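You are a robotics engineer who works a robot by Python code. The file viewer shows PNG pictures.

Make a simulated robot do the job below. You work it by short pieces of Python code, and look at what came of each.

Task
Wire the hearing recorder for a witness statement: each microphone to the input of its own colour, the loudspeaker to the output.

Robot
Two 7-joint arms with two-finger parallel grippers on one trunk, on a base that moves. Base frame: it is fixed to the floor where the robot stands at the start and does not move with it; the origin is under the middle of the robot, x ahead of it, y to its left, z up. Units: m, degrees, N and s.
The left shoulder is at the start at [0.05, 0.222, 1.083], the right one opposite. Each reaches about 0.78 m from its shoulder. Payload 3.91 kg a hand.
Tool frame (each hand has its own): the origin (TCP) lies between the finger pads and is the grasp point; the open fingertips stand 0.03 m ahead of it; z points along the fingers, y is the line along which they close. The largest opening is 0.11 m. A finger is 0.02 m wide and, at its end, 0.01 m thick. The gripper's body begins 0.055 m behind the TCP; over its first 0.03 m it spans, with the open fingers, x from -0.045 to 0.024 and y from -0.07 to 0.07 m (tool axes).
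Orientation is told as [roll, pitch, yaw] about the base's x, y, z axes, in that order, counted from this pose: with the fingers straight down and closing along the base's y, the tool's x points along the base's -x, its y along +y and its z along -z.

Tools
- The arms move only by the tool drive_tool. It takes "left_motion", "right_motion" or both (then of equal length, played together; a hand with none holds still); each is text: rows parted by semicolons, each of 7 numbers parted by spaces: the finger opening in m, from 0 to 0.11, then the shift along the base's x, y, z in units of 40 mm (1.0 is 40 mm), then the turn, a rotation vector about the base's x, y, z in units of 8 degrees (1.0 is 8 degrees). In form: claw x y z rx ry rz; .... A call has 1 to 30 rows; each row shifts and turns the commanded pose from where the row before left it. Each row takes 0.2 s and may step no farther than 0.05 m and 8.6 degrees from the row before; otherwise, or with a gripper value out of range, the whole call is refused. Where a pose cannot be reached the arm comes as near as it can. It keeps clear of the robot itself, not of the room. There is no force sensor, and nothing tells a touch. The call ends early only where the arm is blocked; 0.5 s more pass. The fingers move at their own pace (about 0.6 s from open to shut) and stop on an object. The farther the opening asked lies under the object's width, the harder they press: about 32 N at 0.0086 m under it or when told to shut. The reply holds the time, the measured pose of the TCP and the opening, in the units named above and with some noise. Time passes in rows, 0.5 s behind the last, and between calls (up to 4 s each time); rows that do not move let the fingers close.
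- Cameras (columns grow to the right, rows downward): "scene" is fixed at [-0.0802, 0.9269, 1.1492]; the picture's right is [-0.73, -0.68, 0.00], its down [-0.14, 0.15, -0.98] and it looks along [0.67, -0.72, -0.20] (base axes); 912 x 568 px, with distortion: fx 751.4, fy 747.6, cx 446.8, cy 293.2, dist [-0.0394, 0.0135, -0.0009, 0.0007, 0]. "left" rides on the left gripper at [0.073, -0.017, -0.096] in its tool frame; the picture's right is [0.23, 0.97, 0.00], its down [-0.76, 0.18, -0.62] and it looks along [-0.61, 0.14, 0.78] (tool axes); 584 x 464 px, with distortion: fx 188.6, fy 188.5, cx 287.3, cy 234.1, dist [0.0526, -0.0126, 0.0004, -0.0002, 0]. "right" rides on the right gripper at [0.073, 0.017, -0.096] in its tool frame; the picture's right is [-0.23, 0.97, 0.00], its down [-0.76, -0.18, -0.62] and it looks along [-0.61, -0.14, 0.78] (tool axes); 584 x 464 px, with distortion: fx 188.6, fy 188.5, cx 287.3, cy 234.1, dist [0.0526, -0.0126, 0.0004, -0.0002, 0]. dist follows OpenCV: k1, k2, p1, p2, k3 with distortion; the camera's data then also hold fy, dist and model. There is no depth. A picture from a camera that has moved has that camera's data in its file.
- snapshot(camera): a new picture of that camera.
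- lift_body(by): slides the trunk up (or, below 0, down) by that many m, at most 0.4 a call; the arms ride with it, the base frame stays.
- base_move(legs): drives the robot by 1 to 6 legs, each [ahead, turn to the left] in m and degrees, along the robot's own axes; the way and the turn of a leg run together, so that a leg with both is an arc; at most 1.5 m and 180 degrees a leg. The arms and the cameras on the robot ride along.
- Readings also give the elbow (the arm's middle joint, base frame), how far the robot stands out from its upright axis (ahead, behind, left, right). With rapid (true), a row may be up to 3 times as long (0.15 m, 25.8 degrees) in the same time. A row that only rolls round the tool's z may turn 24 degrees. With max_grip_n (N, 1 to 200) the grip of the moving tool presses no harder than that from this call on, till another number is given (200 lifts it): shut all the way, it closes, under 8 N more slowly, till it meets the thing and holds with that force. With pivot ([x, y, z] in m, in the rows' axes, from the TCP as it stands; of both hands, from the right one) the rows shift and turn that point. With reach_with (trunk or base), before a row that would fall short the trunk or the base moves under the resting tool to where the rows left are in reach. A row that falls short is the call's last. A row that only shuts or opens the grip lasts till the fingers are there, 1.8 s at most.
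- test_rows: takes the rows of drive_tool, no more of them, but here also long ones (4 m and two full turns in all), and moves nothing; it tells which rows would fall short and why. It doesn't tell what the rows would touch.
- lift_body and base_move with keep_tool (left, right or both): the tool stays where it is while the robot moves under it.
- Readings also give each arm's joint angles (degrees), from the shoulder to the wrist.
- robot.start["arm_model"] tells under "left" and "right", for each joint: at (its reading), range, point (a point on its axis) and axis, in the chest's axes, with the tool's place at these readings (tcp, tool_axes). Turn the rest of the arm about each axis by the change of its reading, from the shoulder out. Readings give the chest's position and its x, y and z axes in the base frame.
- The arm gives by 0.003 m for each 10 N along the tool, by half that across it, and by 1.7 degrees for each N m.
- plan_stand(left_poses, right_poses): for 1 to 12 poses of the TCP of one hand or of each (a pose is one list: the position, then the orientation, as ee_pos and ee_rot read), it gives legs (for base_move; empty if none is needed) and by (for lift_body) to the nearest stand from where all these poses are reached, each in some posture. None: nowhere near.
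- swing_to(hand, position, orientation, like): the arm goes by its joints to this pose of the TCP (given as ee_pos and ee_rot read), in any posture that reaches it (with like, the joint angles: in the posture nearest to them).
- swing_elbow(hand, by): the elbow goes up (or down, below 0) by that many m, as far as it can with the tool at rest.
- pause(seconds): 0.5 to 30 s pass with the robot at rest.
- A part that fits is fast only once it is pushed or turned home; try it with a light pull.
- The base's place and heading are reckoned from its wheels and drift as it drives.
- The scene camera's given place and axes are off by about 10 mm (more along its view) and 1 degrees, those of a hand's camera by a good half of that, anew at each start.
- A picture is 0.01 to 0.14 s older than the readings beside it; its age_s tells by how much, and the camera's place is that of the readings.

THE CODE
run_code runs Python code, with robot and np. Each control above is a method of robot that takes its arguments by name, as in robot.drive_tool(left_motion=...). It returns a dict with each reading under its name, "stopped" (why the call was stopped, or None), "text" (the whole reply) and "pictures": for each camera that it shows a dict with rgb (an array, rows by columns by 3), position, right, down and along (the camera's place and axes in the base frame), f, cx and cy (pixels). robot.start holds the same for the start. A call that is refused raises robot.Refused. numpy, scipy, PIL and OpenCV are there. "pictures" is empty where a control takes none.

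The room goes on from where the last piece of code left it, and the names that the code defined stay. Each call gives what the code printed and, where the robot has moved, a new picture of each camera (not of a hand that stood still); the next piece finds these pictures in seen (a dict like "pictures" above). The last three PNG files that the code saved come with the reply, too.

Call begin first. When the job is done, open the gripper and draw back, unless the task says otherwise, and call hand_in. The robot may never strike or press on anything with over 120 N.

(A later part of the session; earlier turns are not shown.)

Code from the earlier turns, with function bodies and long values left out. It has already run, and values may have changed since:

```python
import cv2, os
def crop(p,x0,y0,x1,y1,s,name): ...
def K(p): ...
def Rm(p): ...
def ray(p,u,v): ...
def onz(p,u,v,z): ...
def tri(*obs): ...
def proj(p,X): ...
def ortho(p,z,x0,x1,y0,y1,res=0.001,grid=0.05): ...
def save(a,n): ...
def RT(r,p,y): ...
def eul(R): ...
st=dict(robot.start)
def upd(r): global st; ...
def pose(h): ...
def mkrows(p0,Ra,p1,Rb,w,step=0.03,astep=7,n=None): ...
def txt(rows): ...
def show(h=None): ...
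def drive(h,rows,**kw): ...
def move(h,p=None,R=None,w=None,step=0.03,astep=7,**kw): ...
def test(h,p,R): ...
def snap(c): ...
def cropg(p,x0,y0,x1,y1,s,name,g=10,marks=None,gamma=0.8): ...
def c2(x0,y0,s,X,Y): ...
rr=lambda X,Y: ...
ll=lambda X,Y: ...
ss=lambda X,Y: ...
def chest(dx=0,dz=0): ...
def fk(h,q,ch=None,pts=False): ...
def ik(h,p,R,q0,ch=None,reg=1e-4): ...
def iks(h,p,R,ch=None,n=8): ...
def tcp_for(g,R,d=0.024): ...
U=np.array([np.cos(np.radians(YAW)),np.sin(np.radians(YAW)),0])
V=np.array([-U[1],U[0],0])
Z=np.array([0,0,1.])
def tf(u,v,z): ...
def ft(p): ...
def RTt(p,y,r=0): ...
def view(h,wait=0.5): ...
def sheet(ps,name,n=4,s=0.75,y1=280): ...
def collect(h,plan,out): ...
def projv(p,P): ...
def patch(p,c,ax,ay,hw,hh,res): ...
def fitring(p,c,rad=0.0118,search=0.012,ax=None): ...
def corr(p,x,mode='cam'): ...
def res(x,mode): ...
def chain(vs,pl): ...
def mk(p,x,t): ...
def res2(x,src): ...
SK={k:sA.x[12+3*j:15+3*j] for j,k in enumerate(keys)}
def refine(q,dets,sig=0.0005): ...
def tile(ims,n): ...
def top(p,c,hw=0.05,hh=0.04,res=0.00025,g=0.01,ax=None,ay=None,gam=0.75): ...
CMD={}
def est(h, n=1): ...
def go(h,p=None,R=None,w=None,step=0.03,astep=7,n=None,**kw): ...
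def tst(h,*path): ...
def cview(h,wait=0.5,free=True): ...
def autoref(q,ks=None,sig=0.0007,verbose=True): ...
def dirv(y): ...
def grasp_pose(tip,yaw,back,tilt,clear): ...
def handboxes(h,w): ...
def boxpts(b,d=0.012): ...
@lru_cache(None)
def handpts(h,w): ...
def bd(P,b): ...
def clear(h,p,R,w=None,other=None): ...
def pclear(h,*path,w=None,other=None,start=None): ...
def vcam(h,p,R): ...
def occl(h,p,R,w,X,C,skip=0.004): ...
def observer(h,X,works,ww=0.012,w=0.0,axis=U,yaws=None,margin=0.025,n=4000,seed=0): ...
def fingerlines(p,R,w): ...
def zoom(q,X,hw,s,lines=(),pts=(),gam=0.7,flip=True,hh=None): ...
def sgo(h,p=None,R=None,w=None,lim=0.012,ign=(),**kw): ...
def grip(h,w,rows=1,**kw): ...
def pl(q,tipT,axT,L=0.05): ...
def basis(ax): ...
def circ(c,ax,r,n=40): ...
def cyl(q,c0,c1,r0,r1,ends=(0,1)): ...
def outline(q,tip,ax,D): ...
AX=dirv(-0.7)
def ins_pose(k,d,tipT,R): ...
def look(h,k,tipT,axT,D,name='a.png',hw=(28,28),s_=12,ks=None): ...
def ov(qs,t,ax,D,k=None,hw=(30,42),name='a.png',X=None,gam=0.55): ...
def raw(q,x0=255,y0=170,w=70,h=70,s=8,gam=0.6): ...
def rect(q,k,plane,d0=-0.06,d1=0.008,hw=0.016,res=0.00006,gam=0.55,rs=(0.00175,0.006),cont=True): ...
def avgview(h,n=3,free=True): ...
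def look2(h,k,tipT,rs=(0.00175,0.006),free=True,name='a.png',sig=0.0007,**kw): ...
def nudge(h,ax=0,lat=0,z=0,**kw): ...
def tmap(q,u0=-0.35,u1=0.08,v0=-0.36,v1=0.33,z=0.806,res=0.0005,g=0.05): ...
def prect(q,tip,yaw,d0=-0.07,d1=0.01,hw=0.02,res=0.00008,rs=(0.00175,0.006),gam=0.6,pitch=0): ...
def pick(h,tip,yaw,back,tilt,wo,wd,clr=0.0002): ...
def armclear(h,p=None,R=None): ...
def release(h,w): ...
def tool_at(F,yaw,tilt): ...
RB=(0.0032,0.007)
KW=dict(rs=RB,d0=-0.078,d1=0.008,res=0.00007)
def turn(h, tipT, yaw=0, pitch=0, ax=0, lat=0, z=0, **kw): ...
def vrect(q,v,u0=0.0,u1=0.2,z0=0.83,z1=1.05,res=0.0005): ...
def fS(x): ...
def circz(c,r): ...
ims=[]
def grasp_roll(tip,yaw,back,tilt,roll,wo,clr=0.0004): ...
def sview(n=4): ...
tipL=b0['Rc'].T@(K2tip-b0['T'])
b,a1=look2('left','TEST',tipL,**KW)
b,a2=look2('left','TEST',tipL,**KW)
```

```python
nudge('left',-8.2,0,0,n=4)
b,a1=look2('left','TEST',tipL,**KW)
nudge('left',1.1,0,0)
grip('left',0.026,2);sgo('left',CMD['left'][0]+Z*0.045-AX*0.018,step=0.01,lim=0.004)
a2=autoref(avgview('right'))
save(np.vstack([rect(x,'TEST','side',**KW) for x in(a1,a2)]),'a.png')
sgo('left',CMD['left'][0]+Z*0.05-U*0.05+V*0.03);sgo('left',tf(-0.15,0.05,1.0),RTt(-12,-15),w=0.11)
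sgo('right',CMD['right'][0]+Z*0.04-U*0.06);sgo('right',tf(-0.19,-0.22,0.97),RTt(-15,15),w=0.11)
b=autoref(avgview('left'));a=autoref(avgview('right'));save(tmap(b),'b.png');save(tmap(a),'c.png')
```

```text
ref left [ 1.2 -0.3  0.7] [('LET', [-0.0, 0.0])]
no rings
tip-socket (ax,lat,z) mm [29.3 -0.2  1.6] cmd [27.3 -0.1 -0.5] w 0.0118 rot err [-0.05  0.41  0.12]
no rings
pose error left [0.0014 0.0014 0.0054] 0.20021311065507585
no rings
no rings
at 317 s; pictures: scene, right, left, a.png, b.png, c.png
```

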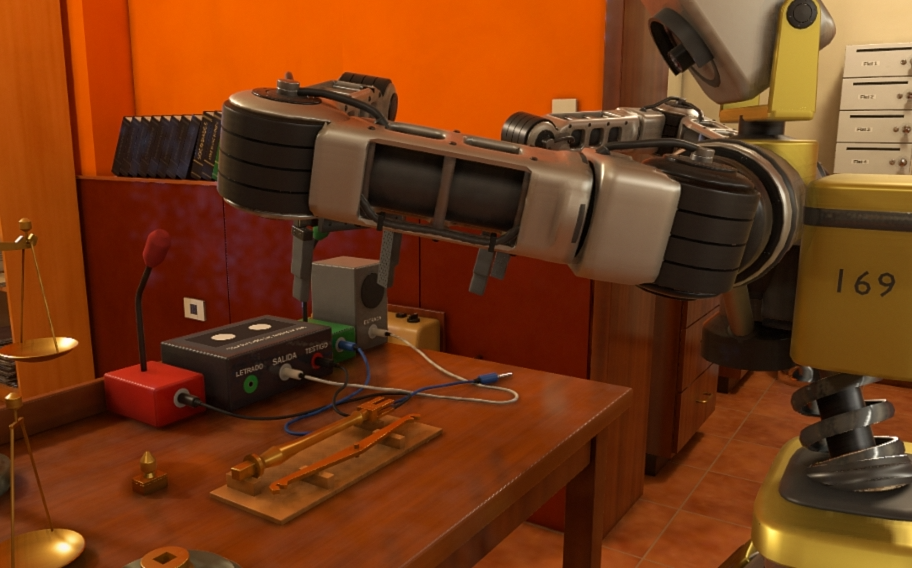

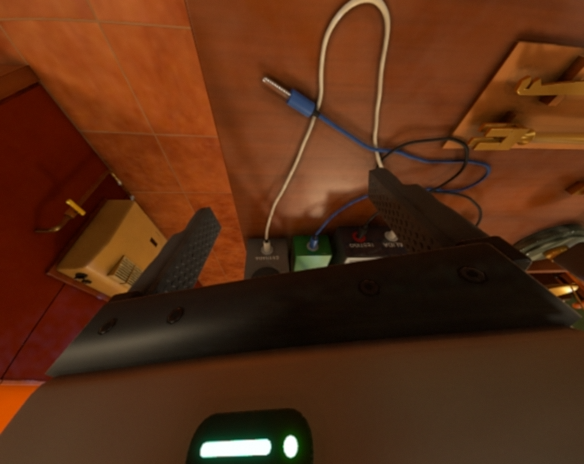

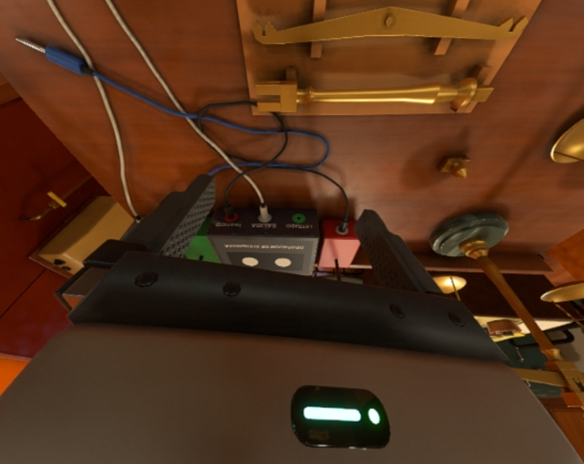

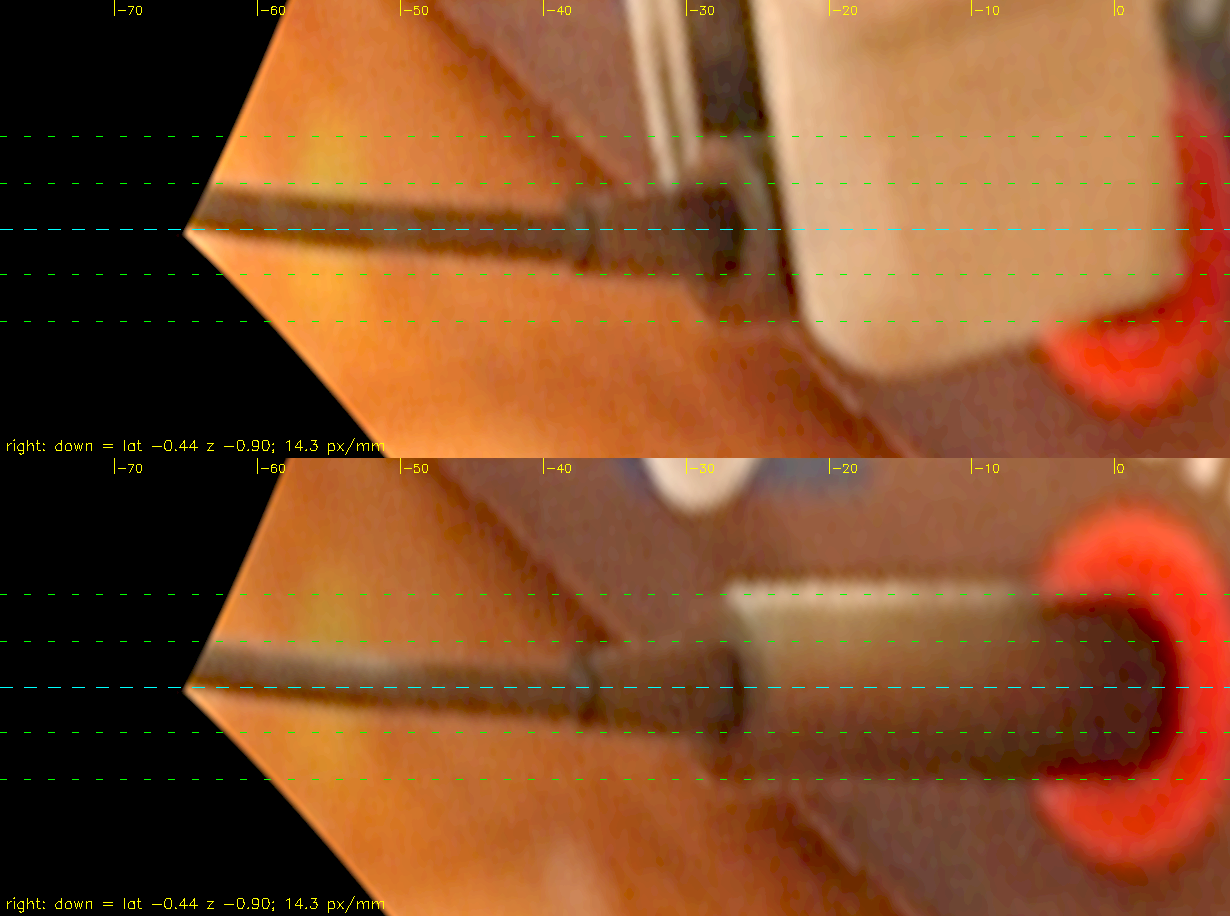

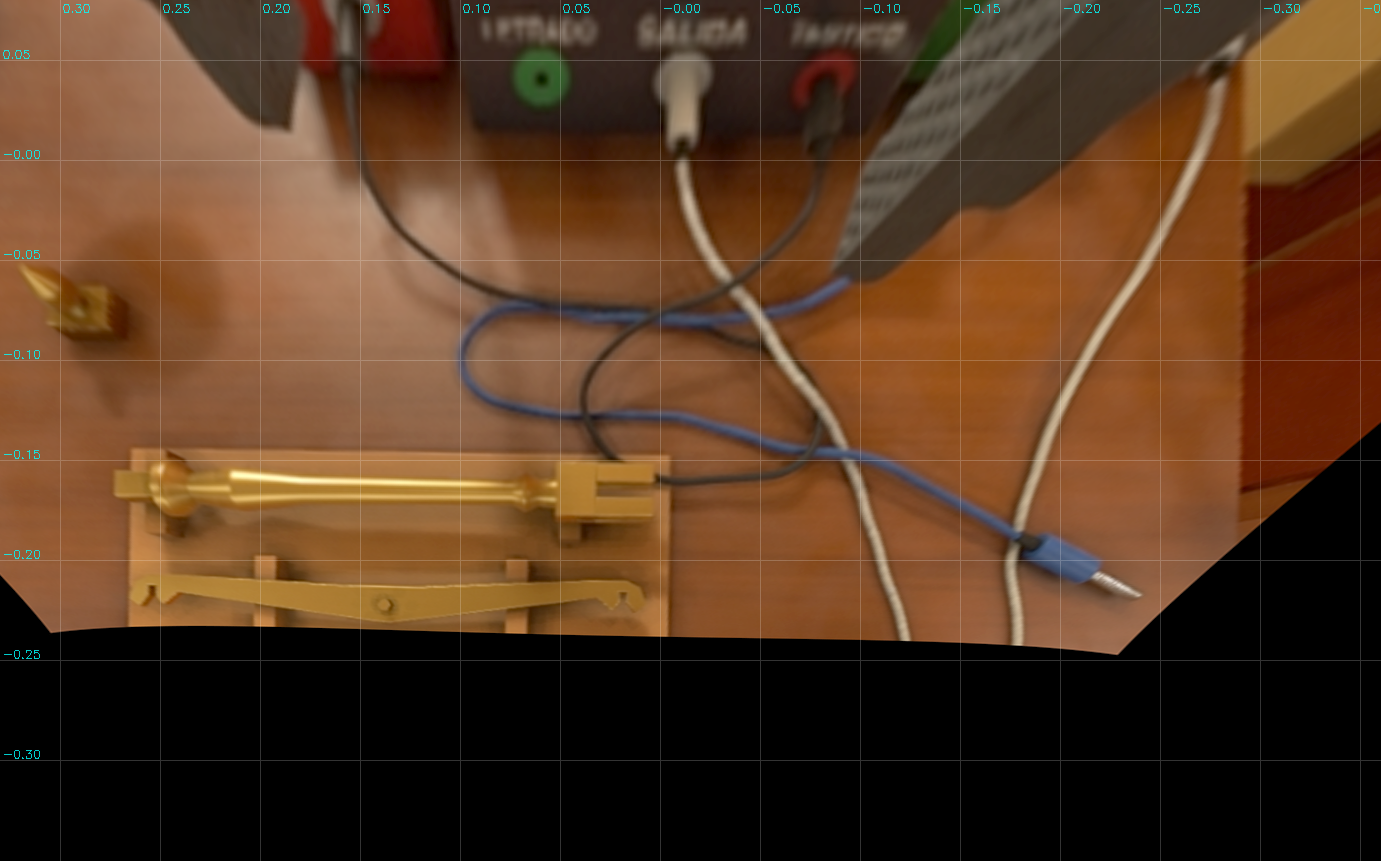

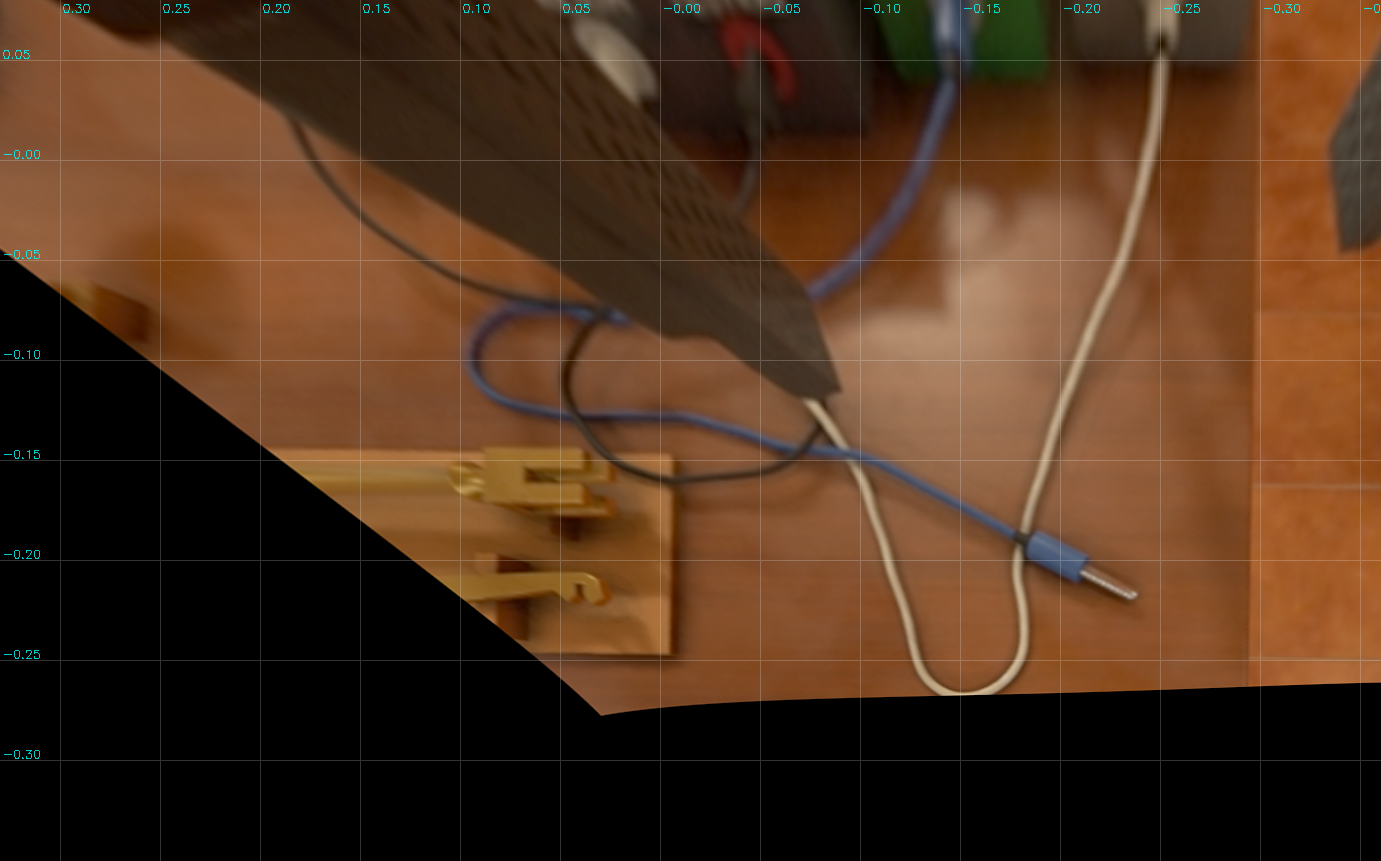

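```python
c=tf(-0.2,-0.21,0.8094)
save(tile([top(q,c,0.05,0.05,0.0002) for q in (a,b)],2),'b.png')
aov=a
B2tip=tf(-0.218,-0.237,0.8094);yb=-116
pg,Rg=grasp_pose(B2tip,yb,0.0425,20,-0.0003)
sgo('right',tf(-0.2,-0.45,1.02),RTt(-20,20),w=0.0,lim=0.03)
pth=[(tf(-0.15,-0.08,0.96),RTt(-15,-65)),(pg+Z*0.06,Rg),(pg+Z*0.018,Rg),(pg,Rg)]
pclear('left',*pth,w=0.03)
if tst('left',*pth):
    sgo('left',*pth[0],w=0.024,lim=0.03);sgo('left',*pth[1],lim=0.03);sgo('left',*pth[2],step=0.012,ign=('table',))
    b=avgview('left');print(b['T']-CMD['left'][0]);show('left')
    save(np.vstack([prect(q,B2tip,yb,d0=-0.08,rs=RB) for q in (b,aov)]),'a.png')
```

```text
left clear {'table': -0.0003, 'board': 0.0573, 'ghead': 0.13, 'rec': 0.1418}
left 15 every row is in reach
[0.0004 0.0001 0.0015]
left [0.5732, 0.1303, 0.8546] [0.1, -20.0, -106.1] w 0.0238 q [81.0, -0.3, -86.7, 73.3, 94.1, -76.0, -44.2] elb [0.4456, 0.44, 1.0314]
at 326 s; pictures: scene, right, left, b.png, a.png
```

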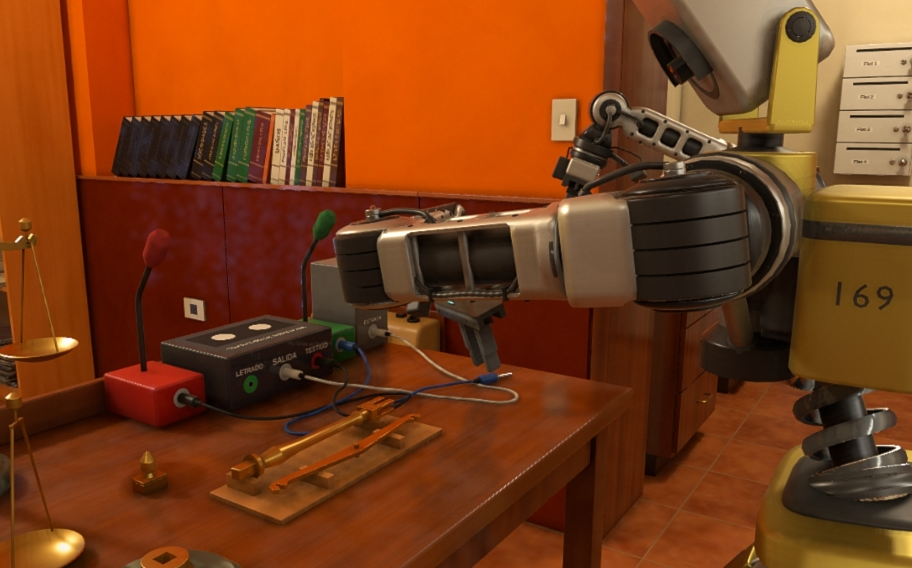

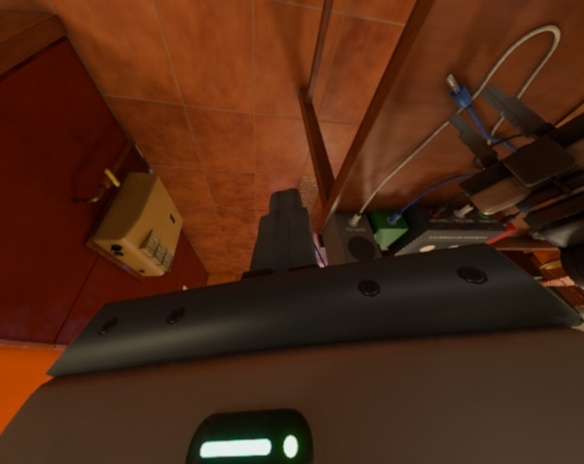

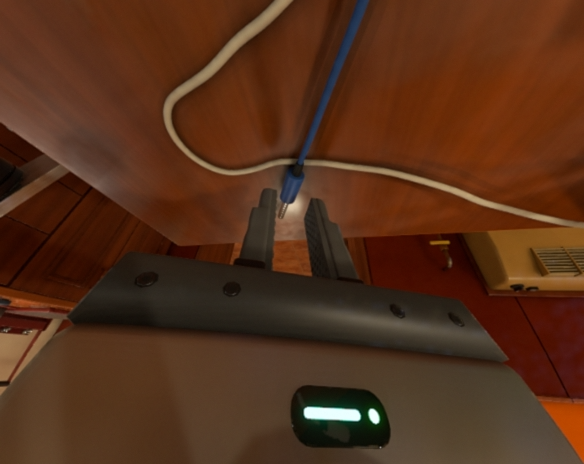

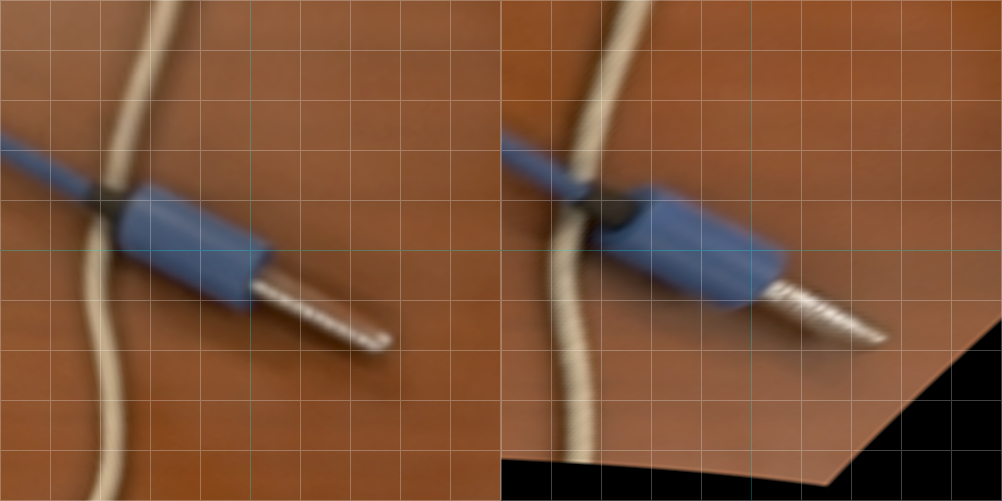

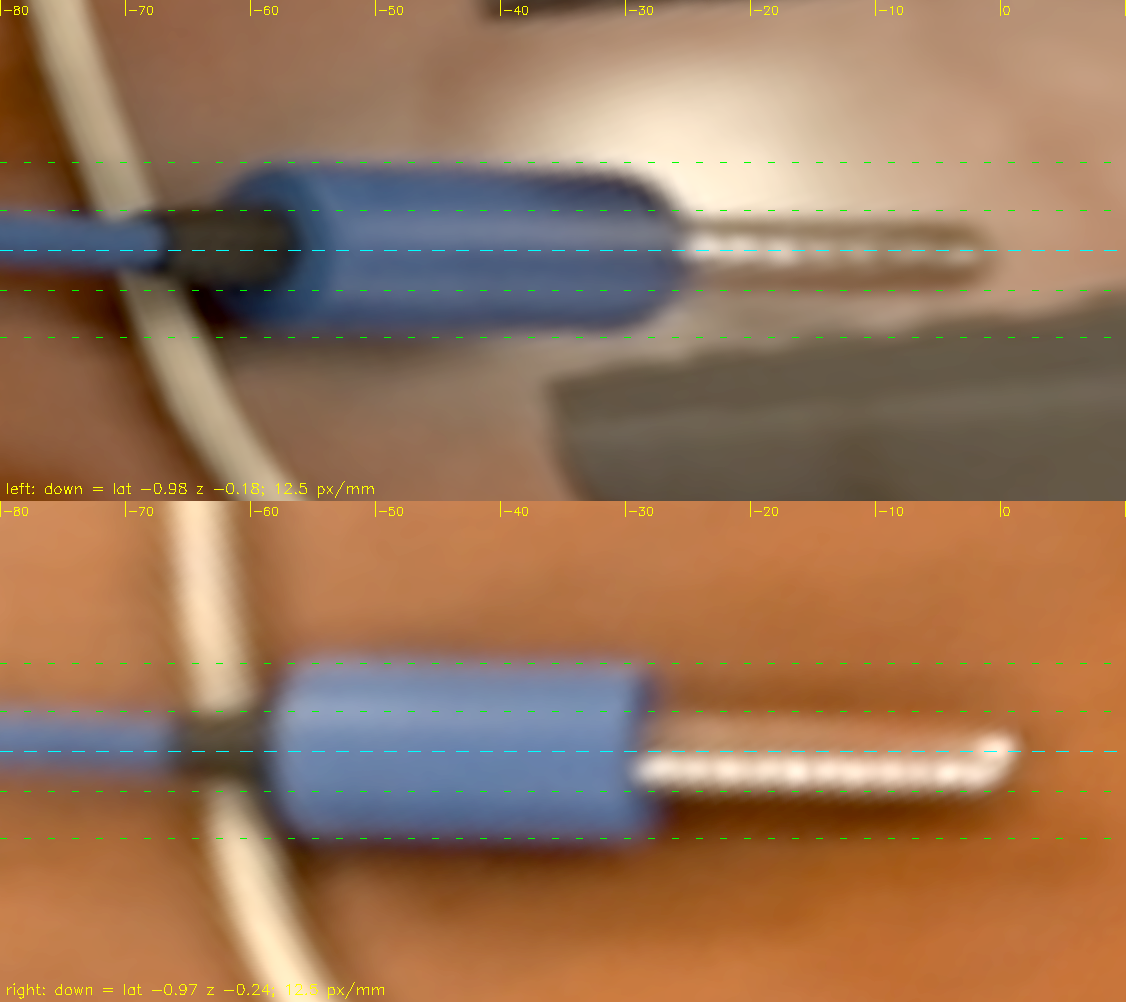

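```python
yb=-116.6
pg,Rg=grasp_pose(B2tip-np.cross(Z,dirv(yb))*0.0008,yb,0.0425,20,-0.0005)
go('left',pg+Z*0.014,Rg,w=0.020);go('left',pg,step=0.003)
grip('left',0.016);grip('left',0.0,2)
b0=avgview('left');print(st['left_width'],b0['T']-pg)
tipL=b0['Rc'].T@(B2tip-b0['T']);print(tipL);tipL[1]=0.001
go('left',pg+Z*0.035,step=0.007)
b=avgview('left');save(np.hstack([raw(b0,250),raw(b,250)]),'a.png')
pth=[tool_at(tf(-0.14,-0.19,0.86),-70,20),tool_at(tf(-0.09,-0.15,0.87),-25,20)]
if st['left_width']>0.008 and tst('left',*pth):
    for x in pth: sgo('left',*x,step=0.01,astep=4,lim=0.02)
    cropg(view('scene'),130,270,560,500,3,'b.png',g=0)
```

```text
0.0119 [ 0.0009 -0.0002  0.002 ]
[-0.0408 -0.0004  0.0426]
left 12 every row is in reach
at 338 s; pictures: scene, left, a.png, b.png
```

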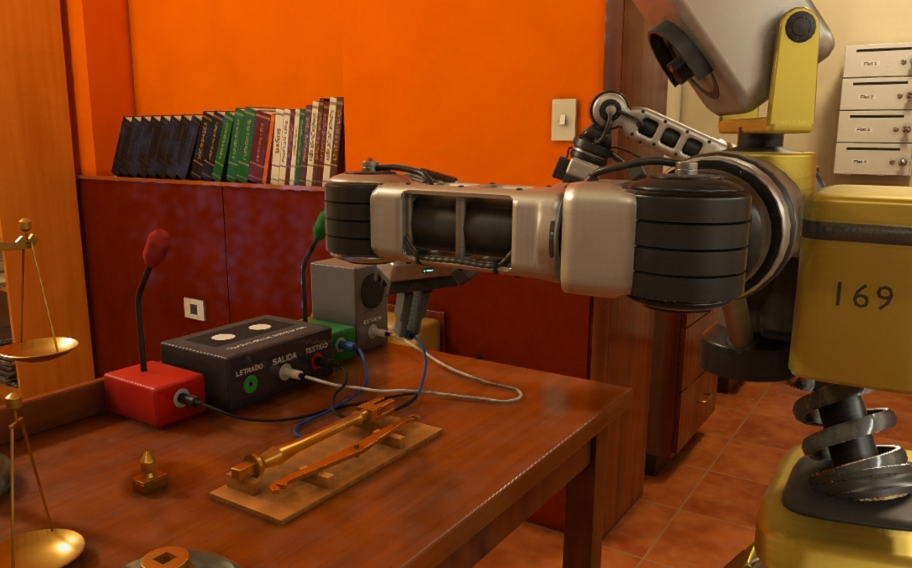

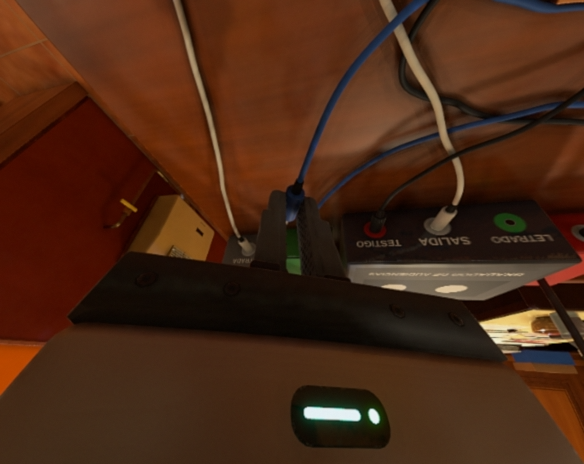

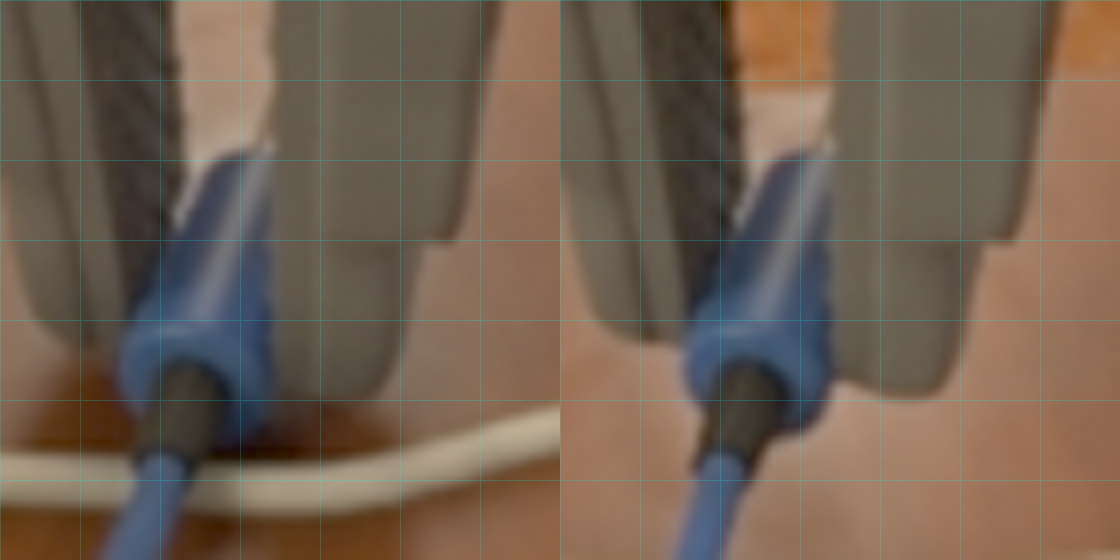

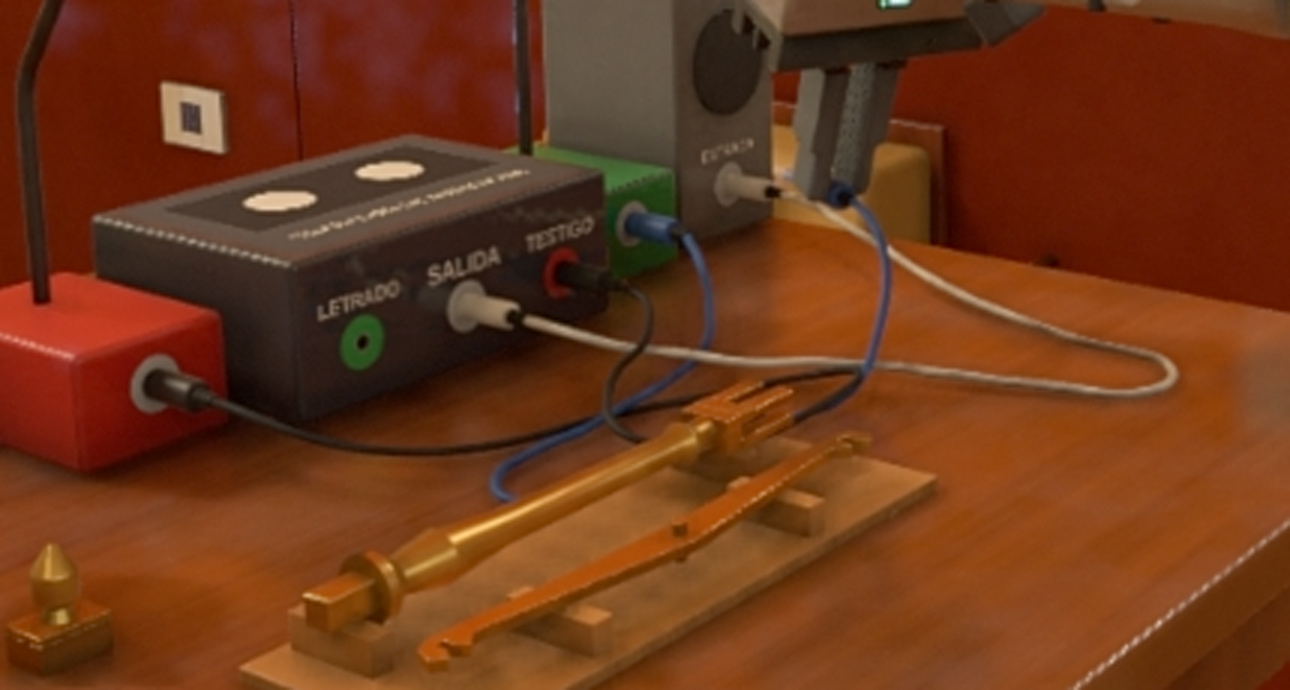

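```python
sgo('right',tf(-0.2,-0.34,0.95),RTt(-25,45),lim=0.03)
ims=[];ims2=[]
for x in [tool_at(tf(-0.05,-0.09,0.875),-5,20),tool_at(tf(-0.045,-0.02,0.875),5,20)]:
    sgo('left',*x,step=0.008,astep=4,lim=0.018)
    s1=view('scene');ims.append(cv2.resize(s1['rgb'][290:480,150:540],None,fx=3,fy=3,interpolation=cv2.INTER_CUBIC))
    a=avgview('right');ims2.append(cv2.resize(a['rgb'][30:260,230:584][::-1,::-1],None,fx=3,fy=3,interpolation=cv2.INTER_CUBIC))
save((255*(np.vstack(ims)/255.)**0.75).astype(np.uint8),'a.png');save((255*(np.vstack(ims2)/255.)**0.75).astype(np.uint8),'b.png')
```

```text
clock: 339.3
left_ee_pos: [0.6601, 0.1911, 0.8999]
left_ee_rot: [0.1, -19.7, -15.5]
left_width: 0.0118
left_joint angles: [93.4, 1.9, -91.8, 74.1, 78.8, -76.0, 48.8]
left_elbow: [0.4474, 0.4541, 1.0814]
right_ee_pos: [0.6056, -0.1064, 1.0054]
right_ee_rot: [0.2, -21.4, 32.9]
right_width: 0.0001
right_joint angles: [73.2, 80.5, -47.3, 111.6, -85.5, 94.0, -172.2]
right_elbow: [0.3386, -0.2996, 1.0579]
right hand out of reach, approached as far as the arm can: row 2 (row 2: joint 7 at its end (1 is at the shoulder); short by 0.026 m and 6.0 degrees)
right joints allow a turn about the tool's z of: [340.0, 0.0]
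trunk travel left (down, up): [-0.32, 0.162]
robot x, y, heading: [0.1401, 0.1789, 9.6]
stands out: [0.541, 0.293, 0.293, 0.577]
chest position: [0.1394, 0.1847, 1.0634]
chest axes: [[0.9852, 0.1714, 0.0], [-0.1714, 0.9852, 0.0], [0.0, 0.0, 1.0]]
Traceback (most recent call last):
  File "code90", line 1, in <module>
    sgo('right',tf(-0.2,-0.34,0.95),RTt(-25,45),lim=0.03)
    ~~~^^^^^^^^^^^^^^^^^^^^^^^^^^^^^^^^^^^^^^^^^^^^^^^^^^
  File "code29", line 8, in sgo
    return go(h,p,R,w,**kw)
  File "code25", line 19, in go
    print(r['text']);CMD[h]=pose(h);raise RuntimeError('stopped')
                                    ^^^^^^^^^^^^^^^^^^^^^^^^^^^^^
RuntimeError: stopped
at 339 s; pictures: scene, right
```

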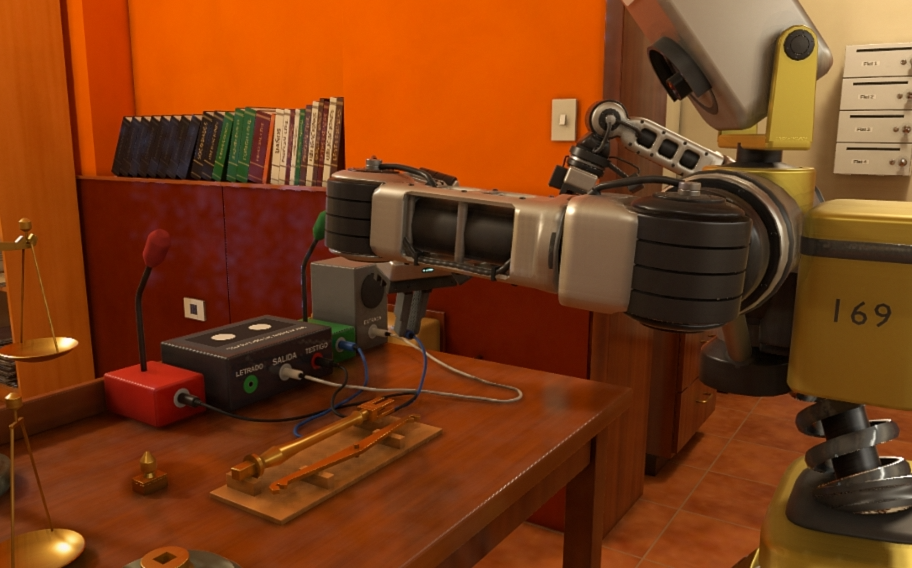

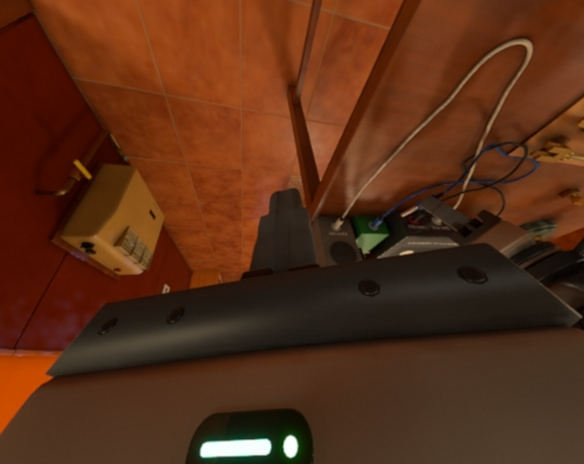

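```python
drive('right',[[0.0,0,0.25,0,0,0,-0.9]]*3);CMD['right']=est('right');show('right');print(ft(CMD['right'][0]),eul(CMD['right'][1]))
tst('right',(tf(-0.19,-0.33,0.96),RTt(-28,10)));tst('right',(tf(-0.19,-0.33,0.96),RTt(-28,10)),(tf(-0.19,-0.31,0.95),RTt(-28,30)))
```

```text
right [0.6038, -0.0775, 1.0059] [0.2, -21.5, 11.5] w 0.0001 q [73.2, 74.2, -47.0, 117.8, -95.3, 99.1, -142.1] elb [0.3698, -0.2871, 1.0581]
[-0.1977 -0.3998  1.0064] [  0.2042 -21.4433  11.5633]
right 2 every row is in reach
right 5 every row is in reach
at 341 s; pictures: scene, right
```

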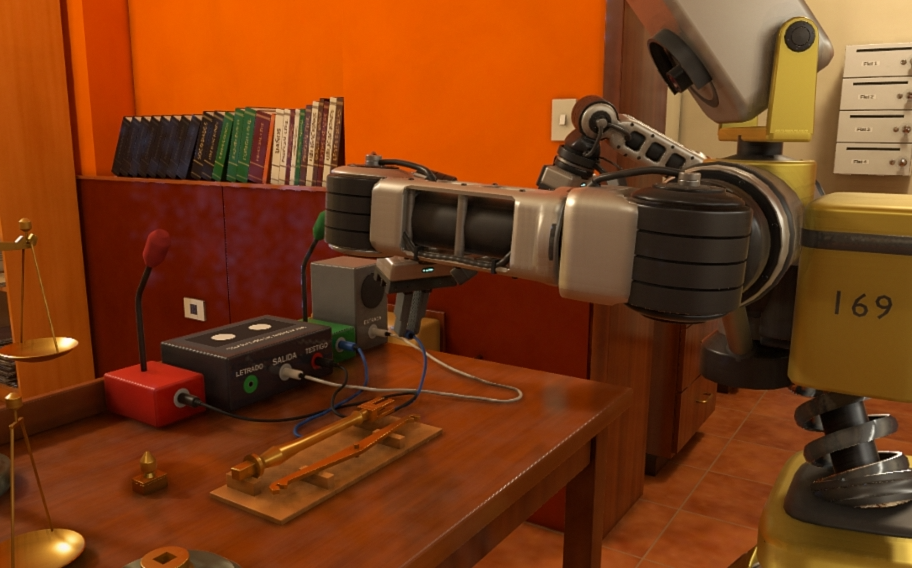

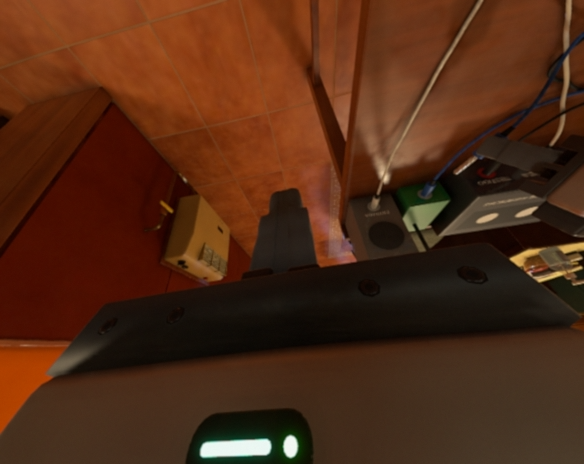

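```python
sgo('right',tf(-0.19,-0.33,0.96),RTt(-28,10),lim=0.03);sgo('right',tf(-0.19,-0.31,0.95),RTt(-28,28),lim=0.03);show('right')
def carry(xs):
    ims=[];ims2=[]
    for x in xs:
        if not tst('left',x): break
        sgo('left',*x,step=0.008,astep=4,lim=0.018)
        s1=view('scene');ims.append(cv2.resize(s1['rgb'][290:480,150:540],None,fx=3,fy=3,interpolation=cv2.INTER_CUBIC))
        a=avgview('right');ims2.append(cv2.resize(a['rgb'][30:260,230:584][::-1,::-1],None,fx=3,fy=3,interpolation=cv2.INTER_CUBIC))
    save((255*(np.vstack(ims)/255.)**0.75).astype(np.uint8),'a.png');save((255*(np.vstack(ims2)/255.)**0.75).astype(np.uint8),'b.png')
carry([tool_at(tf(-0.05,-0.09,0.875),-5,20),tool_at(tf(-0.045,-0.02,0.875),5,20)])
```

```text
right [0.5988, 0.0132, 0.9496] [0.0, -27.9, 37.8] w 0.0001 q [62.1, 69.8, -50.0, 125.7, -101.2, 80.8, -156.0] elb [0.3835, -0.2758, 1.0357]
left 3 every row is in reach
left 2 every row is in reach
at 350 s; pictures: scene, right, left, a.png, b.png
```

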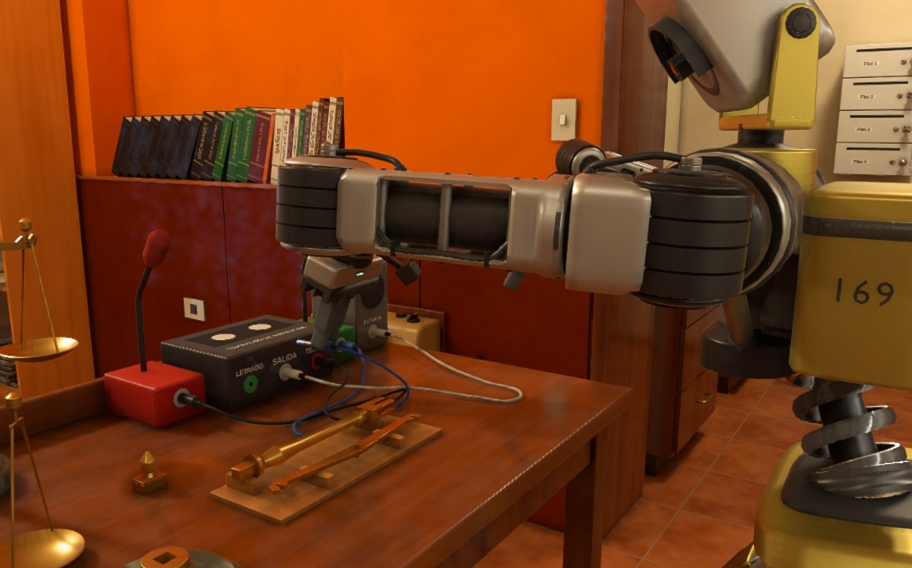

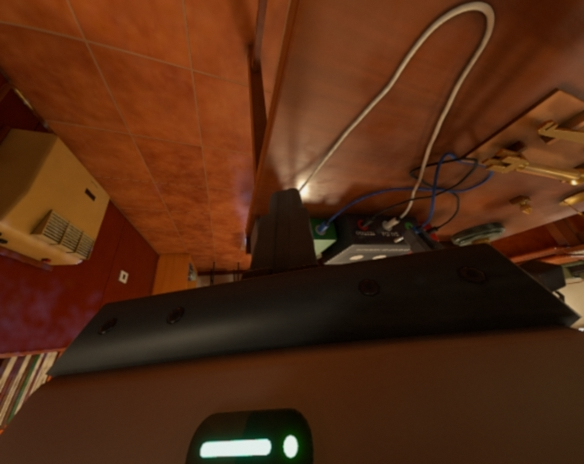

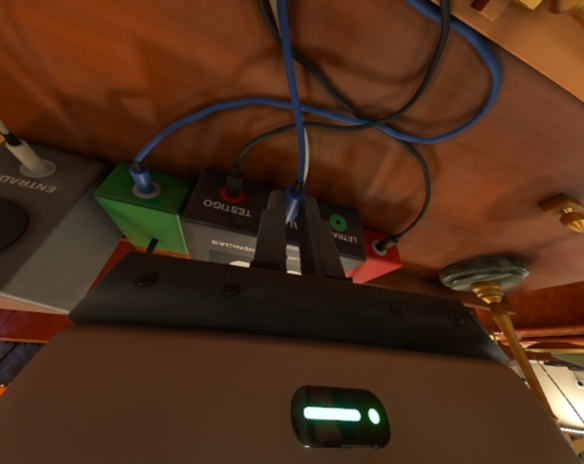

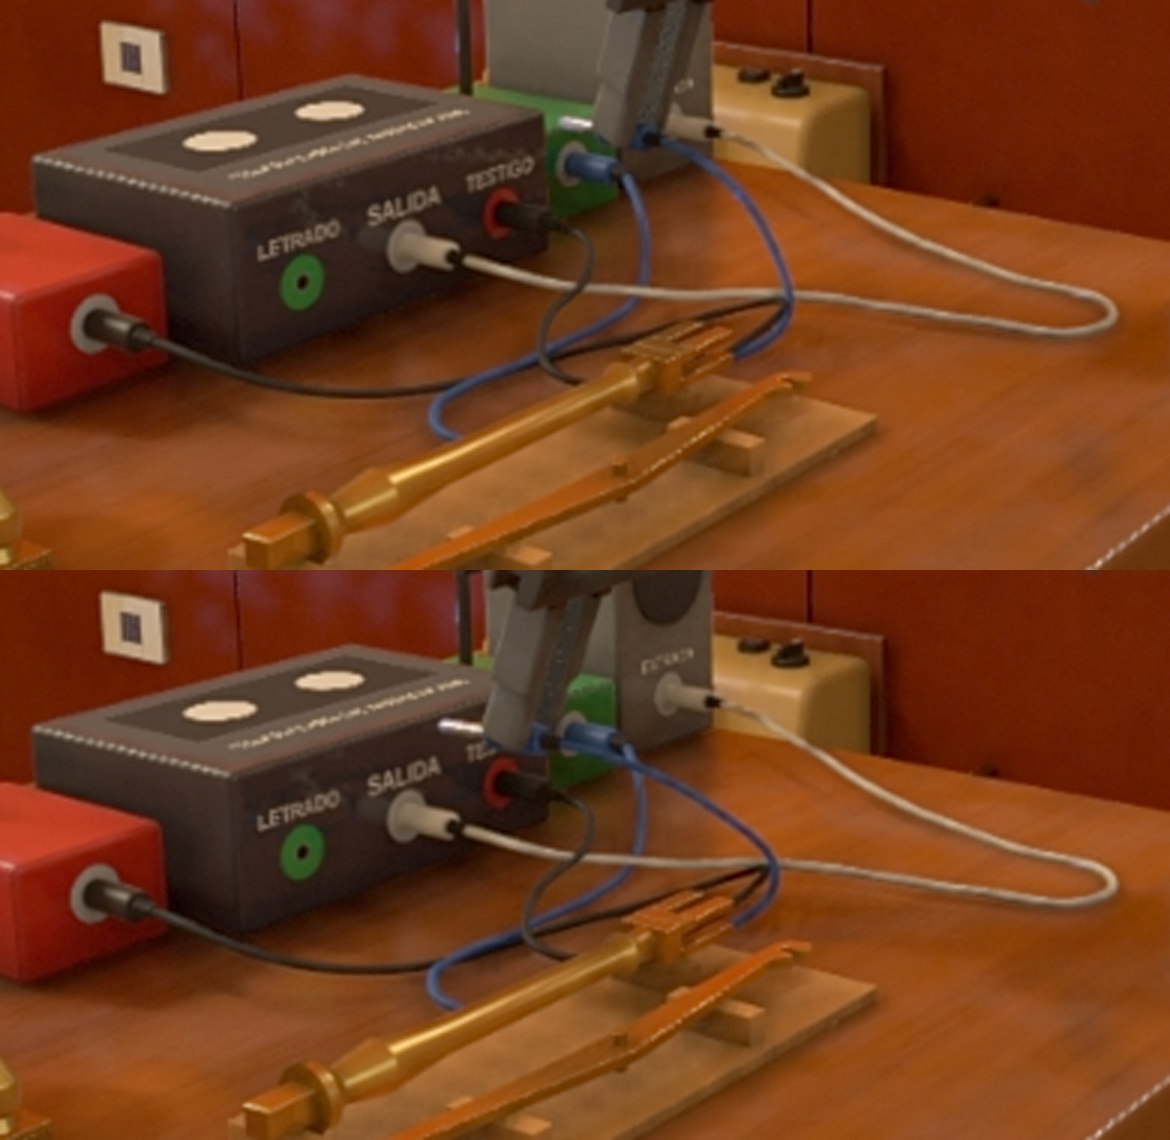

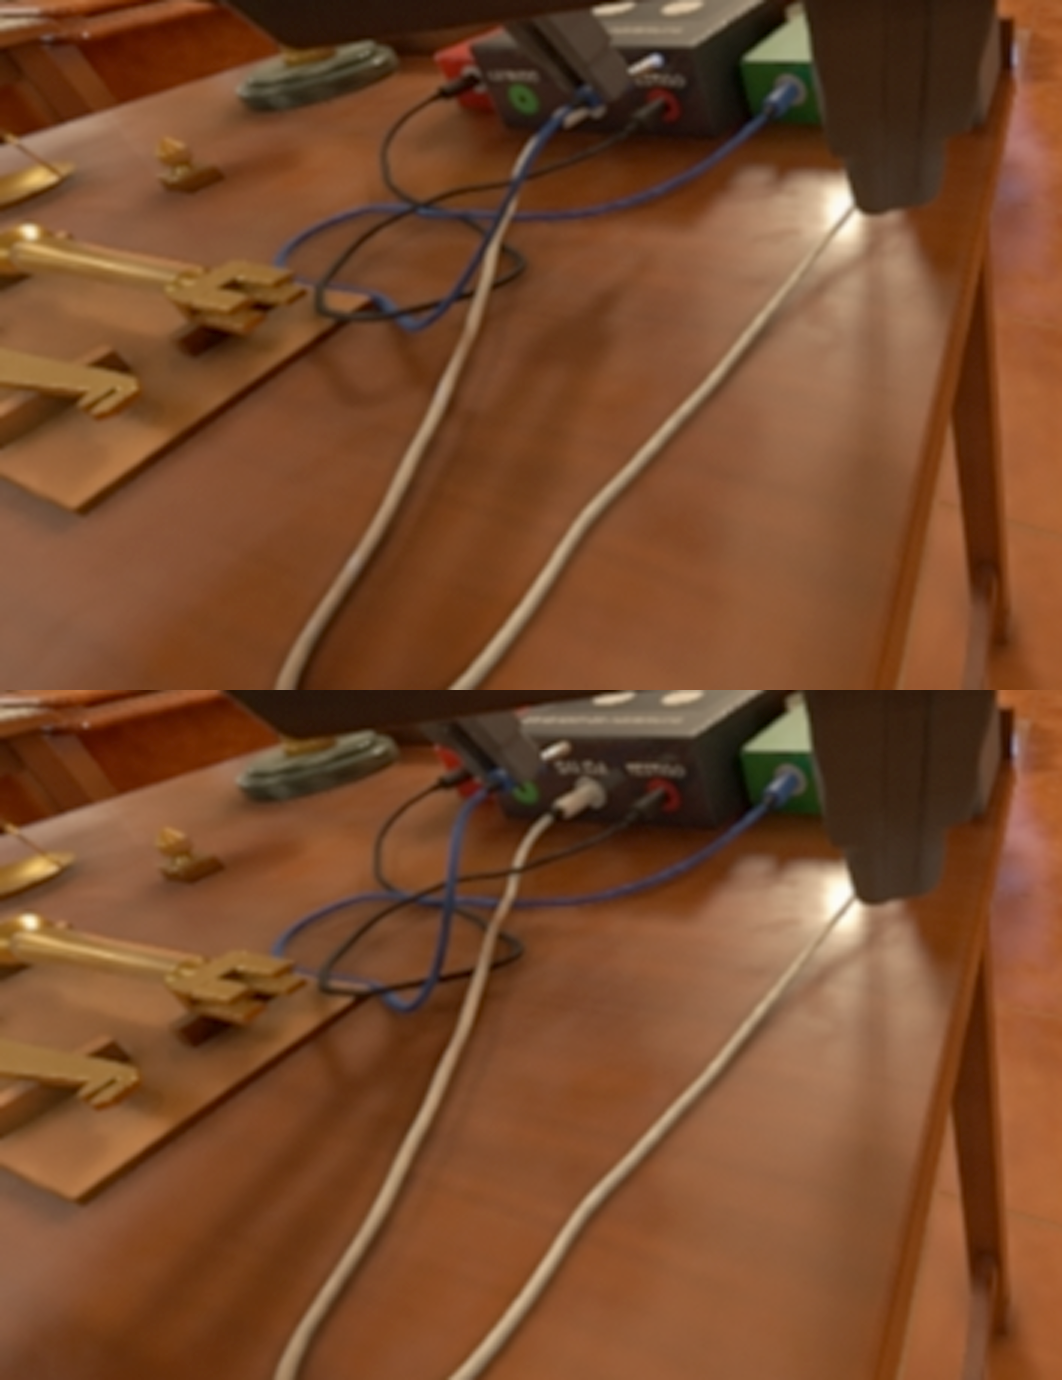

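```python
Ri=RTt(-20,-0.7)
carry([tool_at(tf(-0.042,0.055,0.868),3,20),(ins_pose('LET',-0.006,tipL,Ri),Ri)])
works=[(ins_pose('LET',d,tipL,Ri),Ri) for d in(-0.004,-0.01,0.03)]
po,Ro=tf(-0.012,-0.112,0.92),RTt(-52,16)
print(projv(vcam('right',po,Ro),SK['LET']),[{k:round(float(v),3) for k,v in clear('right',po,Ro,0.0,wk).items() if v<0.05} for wk in works])
pthR=[(tf(-0.09,-0.18,0.96),RTt(-45,16)),(po,Ro)];tst('right',*pthR)
```

```text
left 2 every row is in reach
left 1 every row is in reach
[456.1075  99.5011] [{'rec': 0.024, 'hand': 0.039}, {'rec': 0.024, 'hand': 0.039}, {'rec': 0.024, 'hand': 0.043}]
right 7 every row is in reach
at 356 s; pictures: scene, left, a.png, b.png
```

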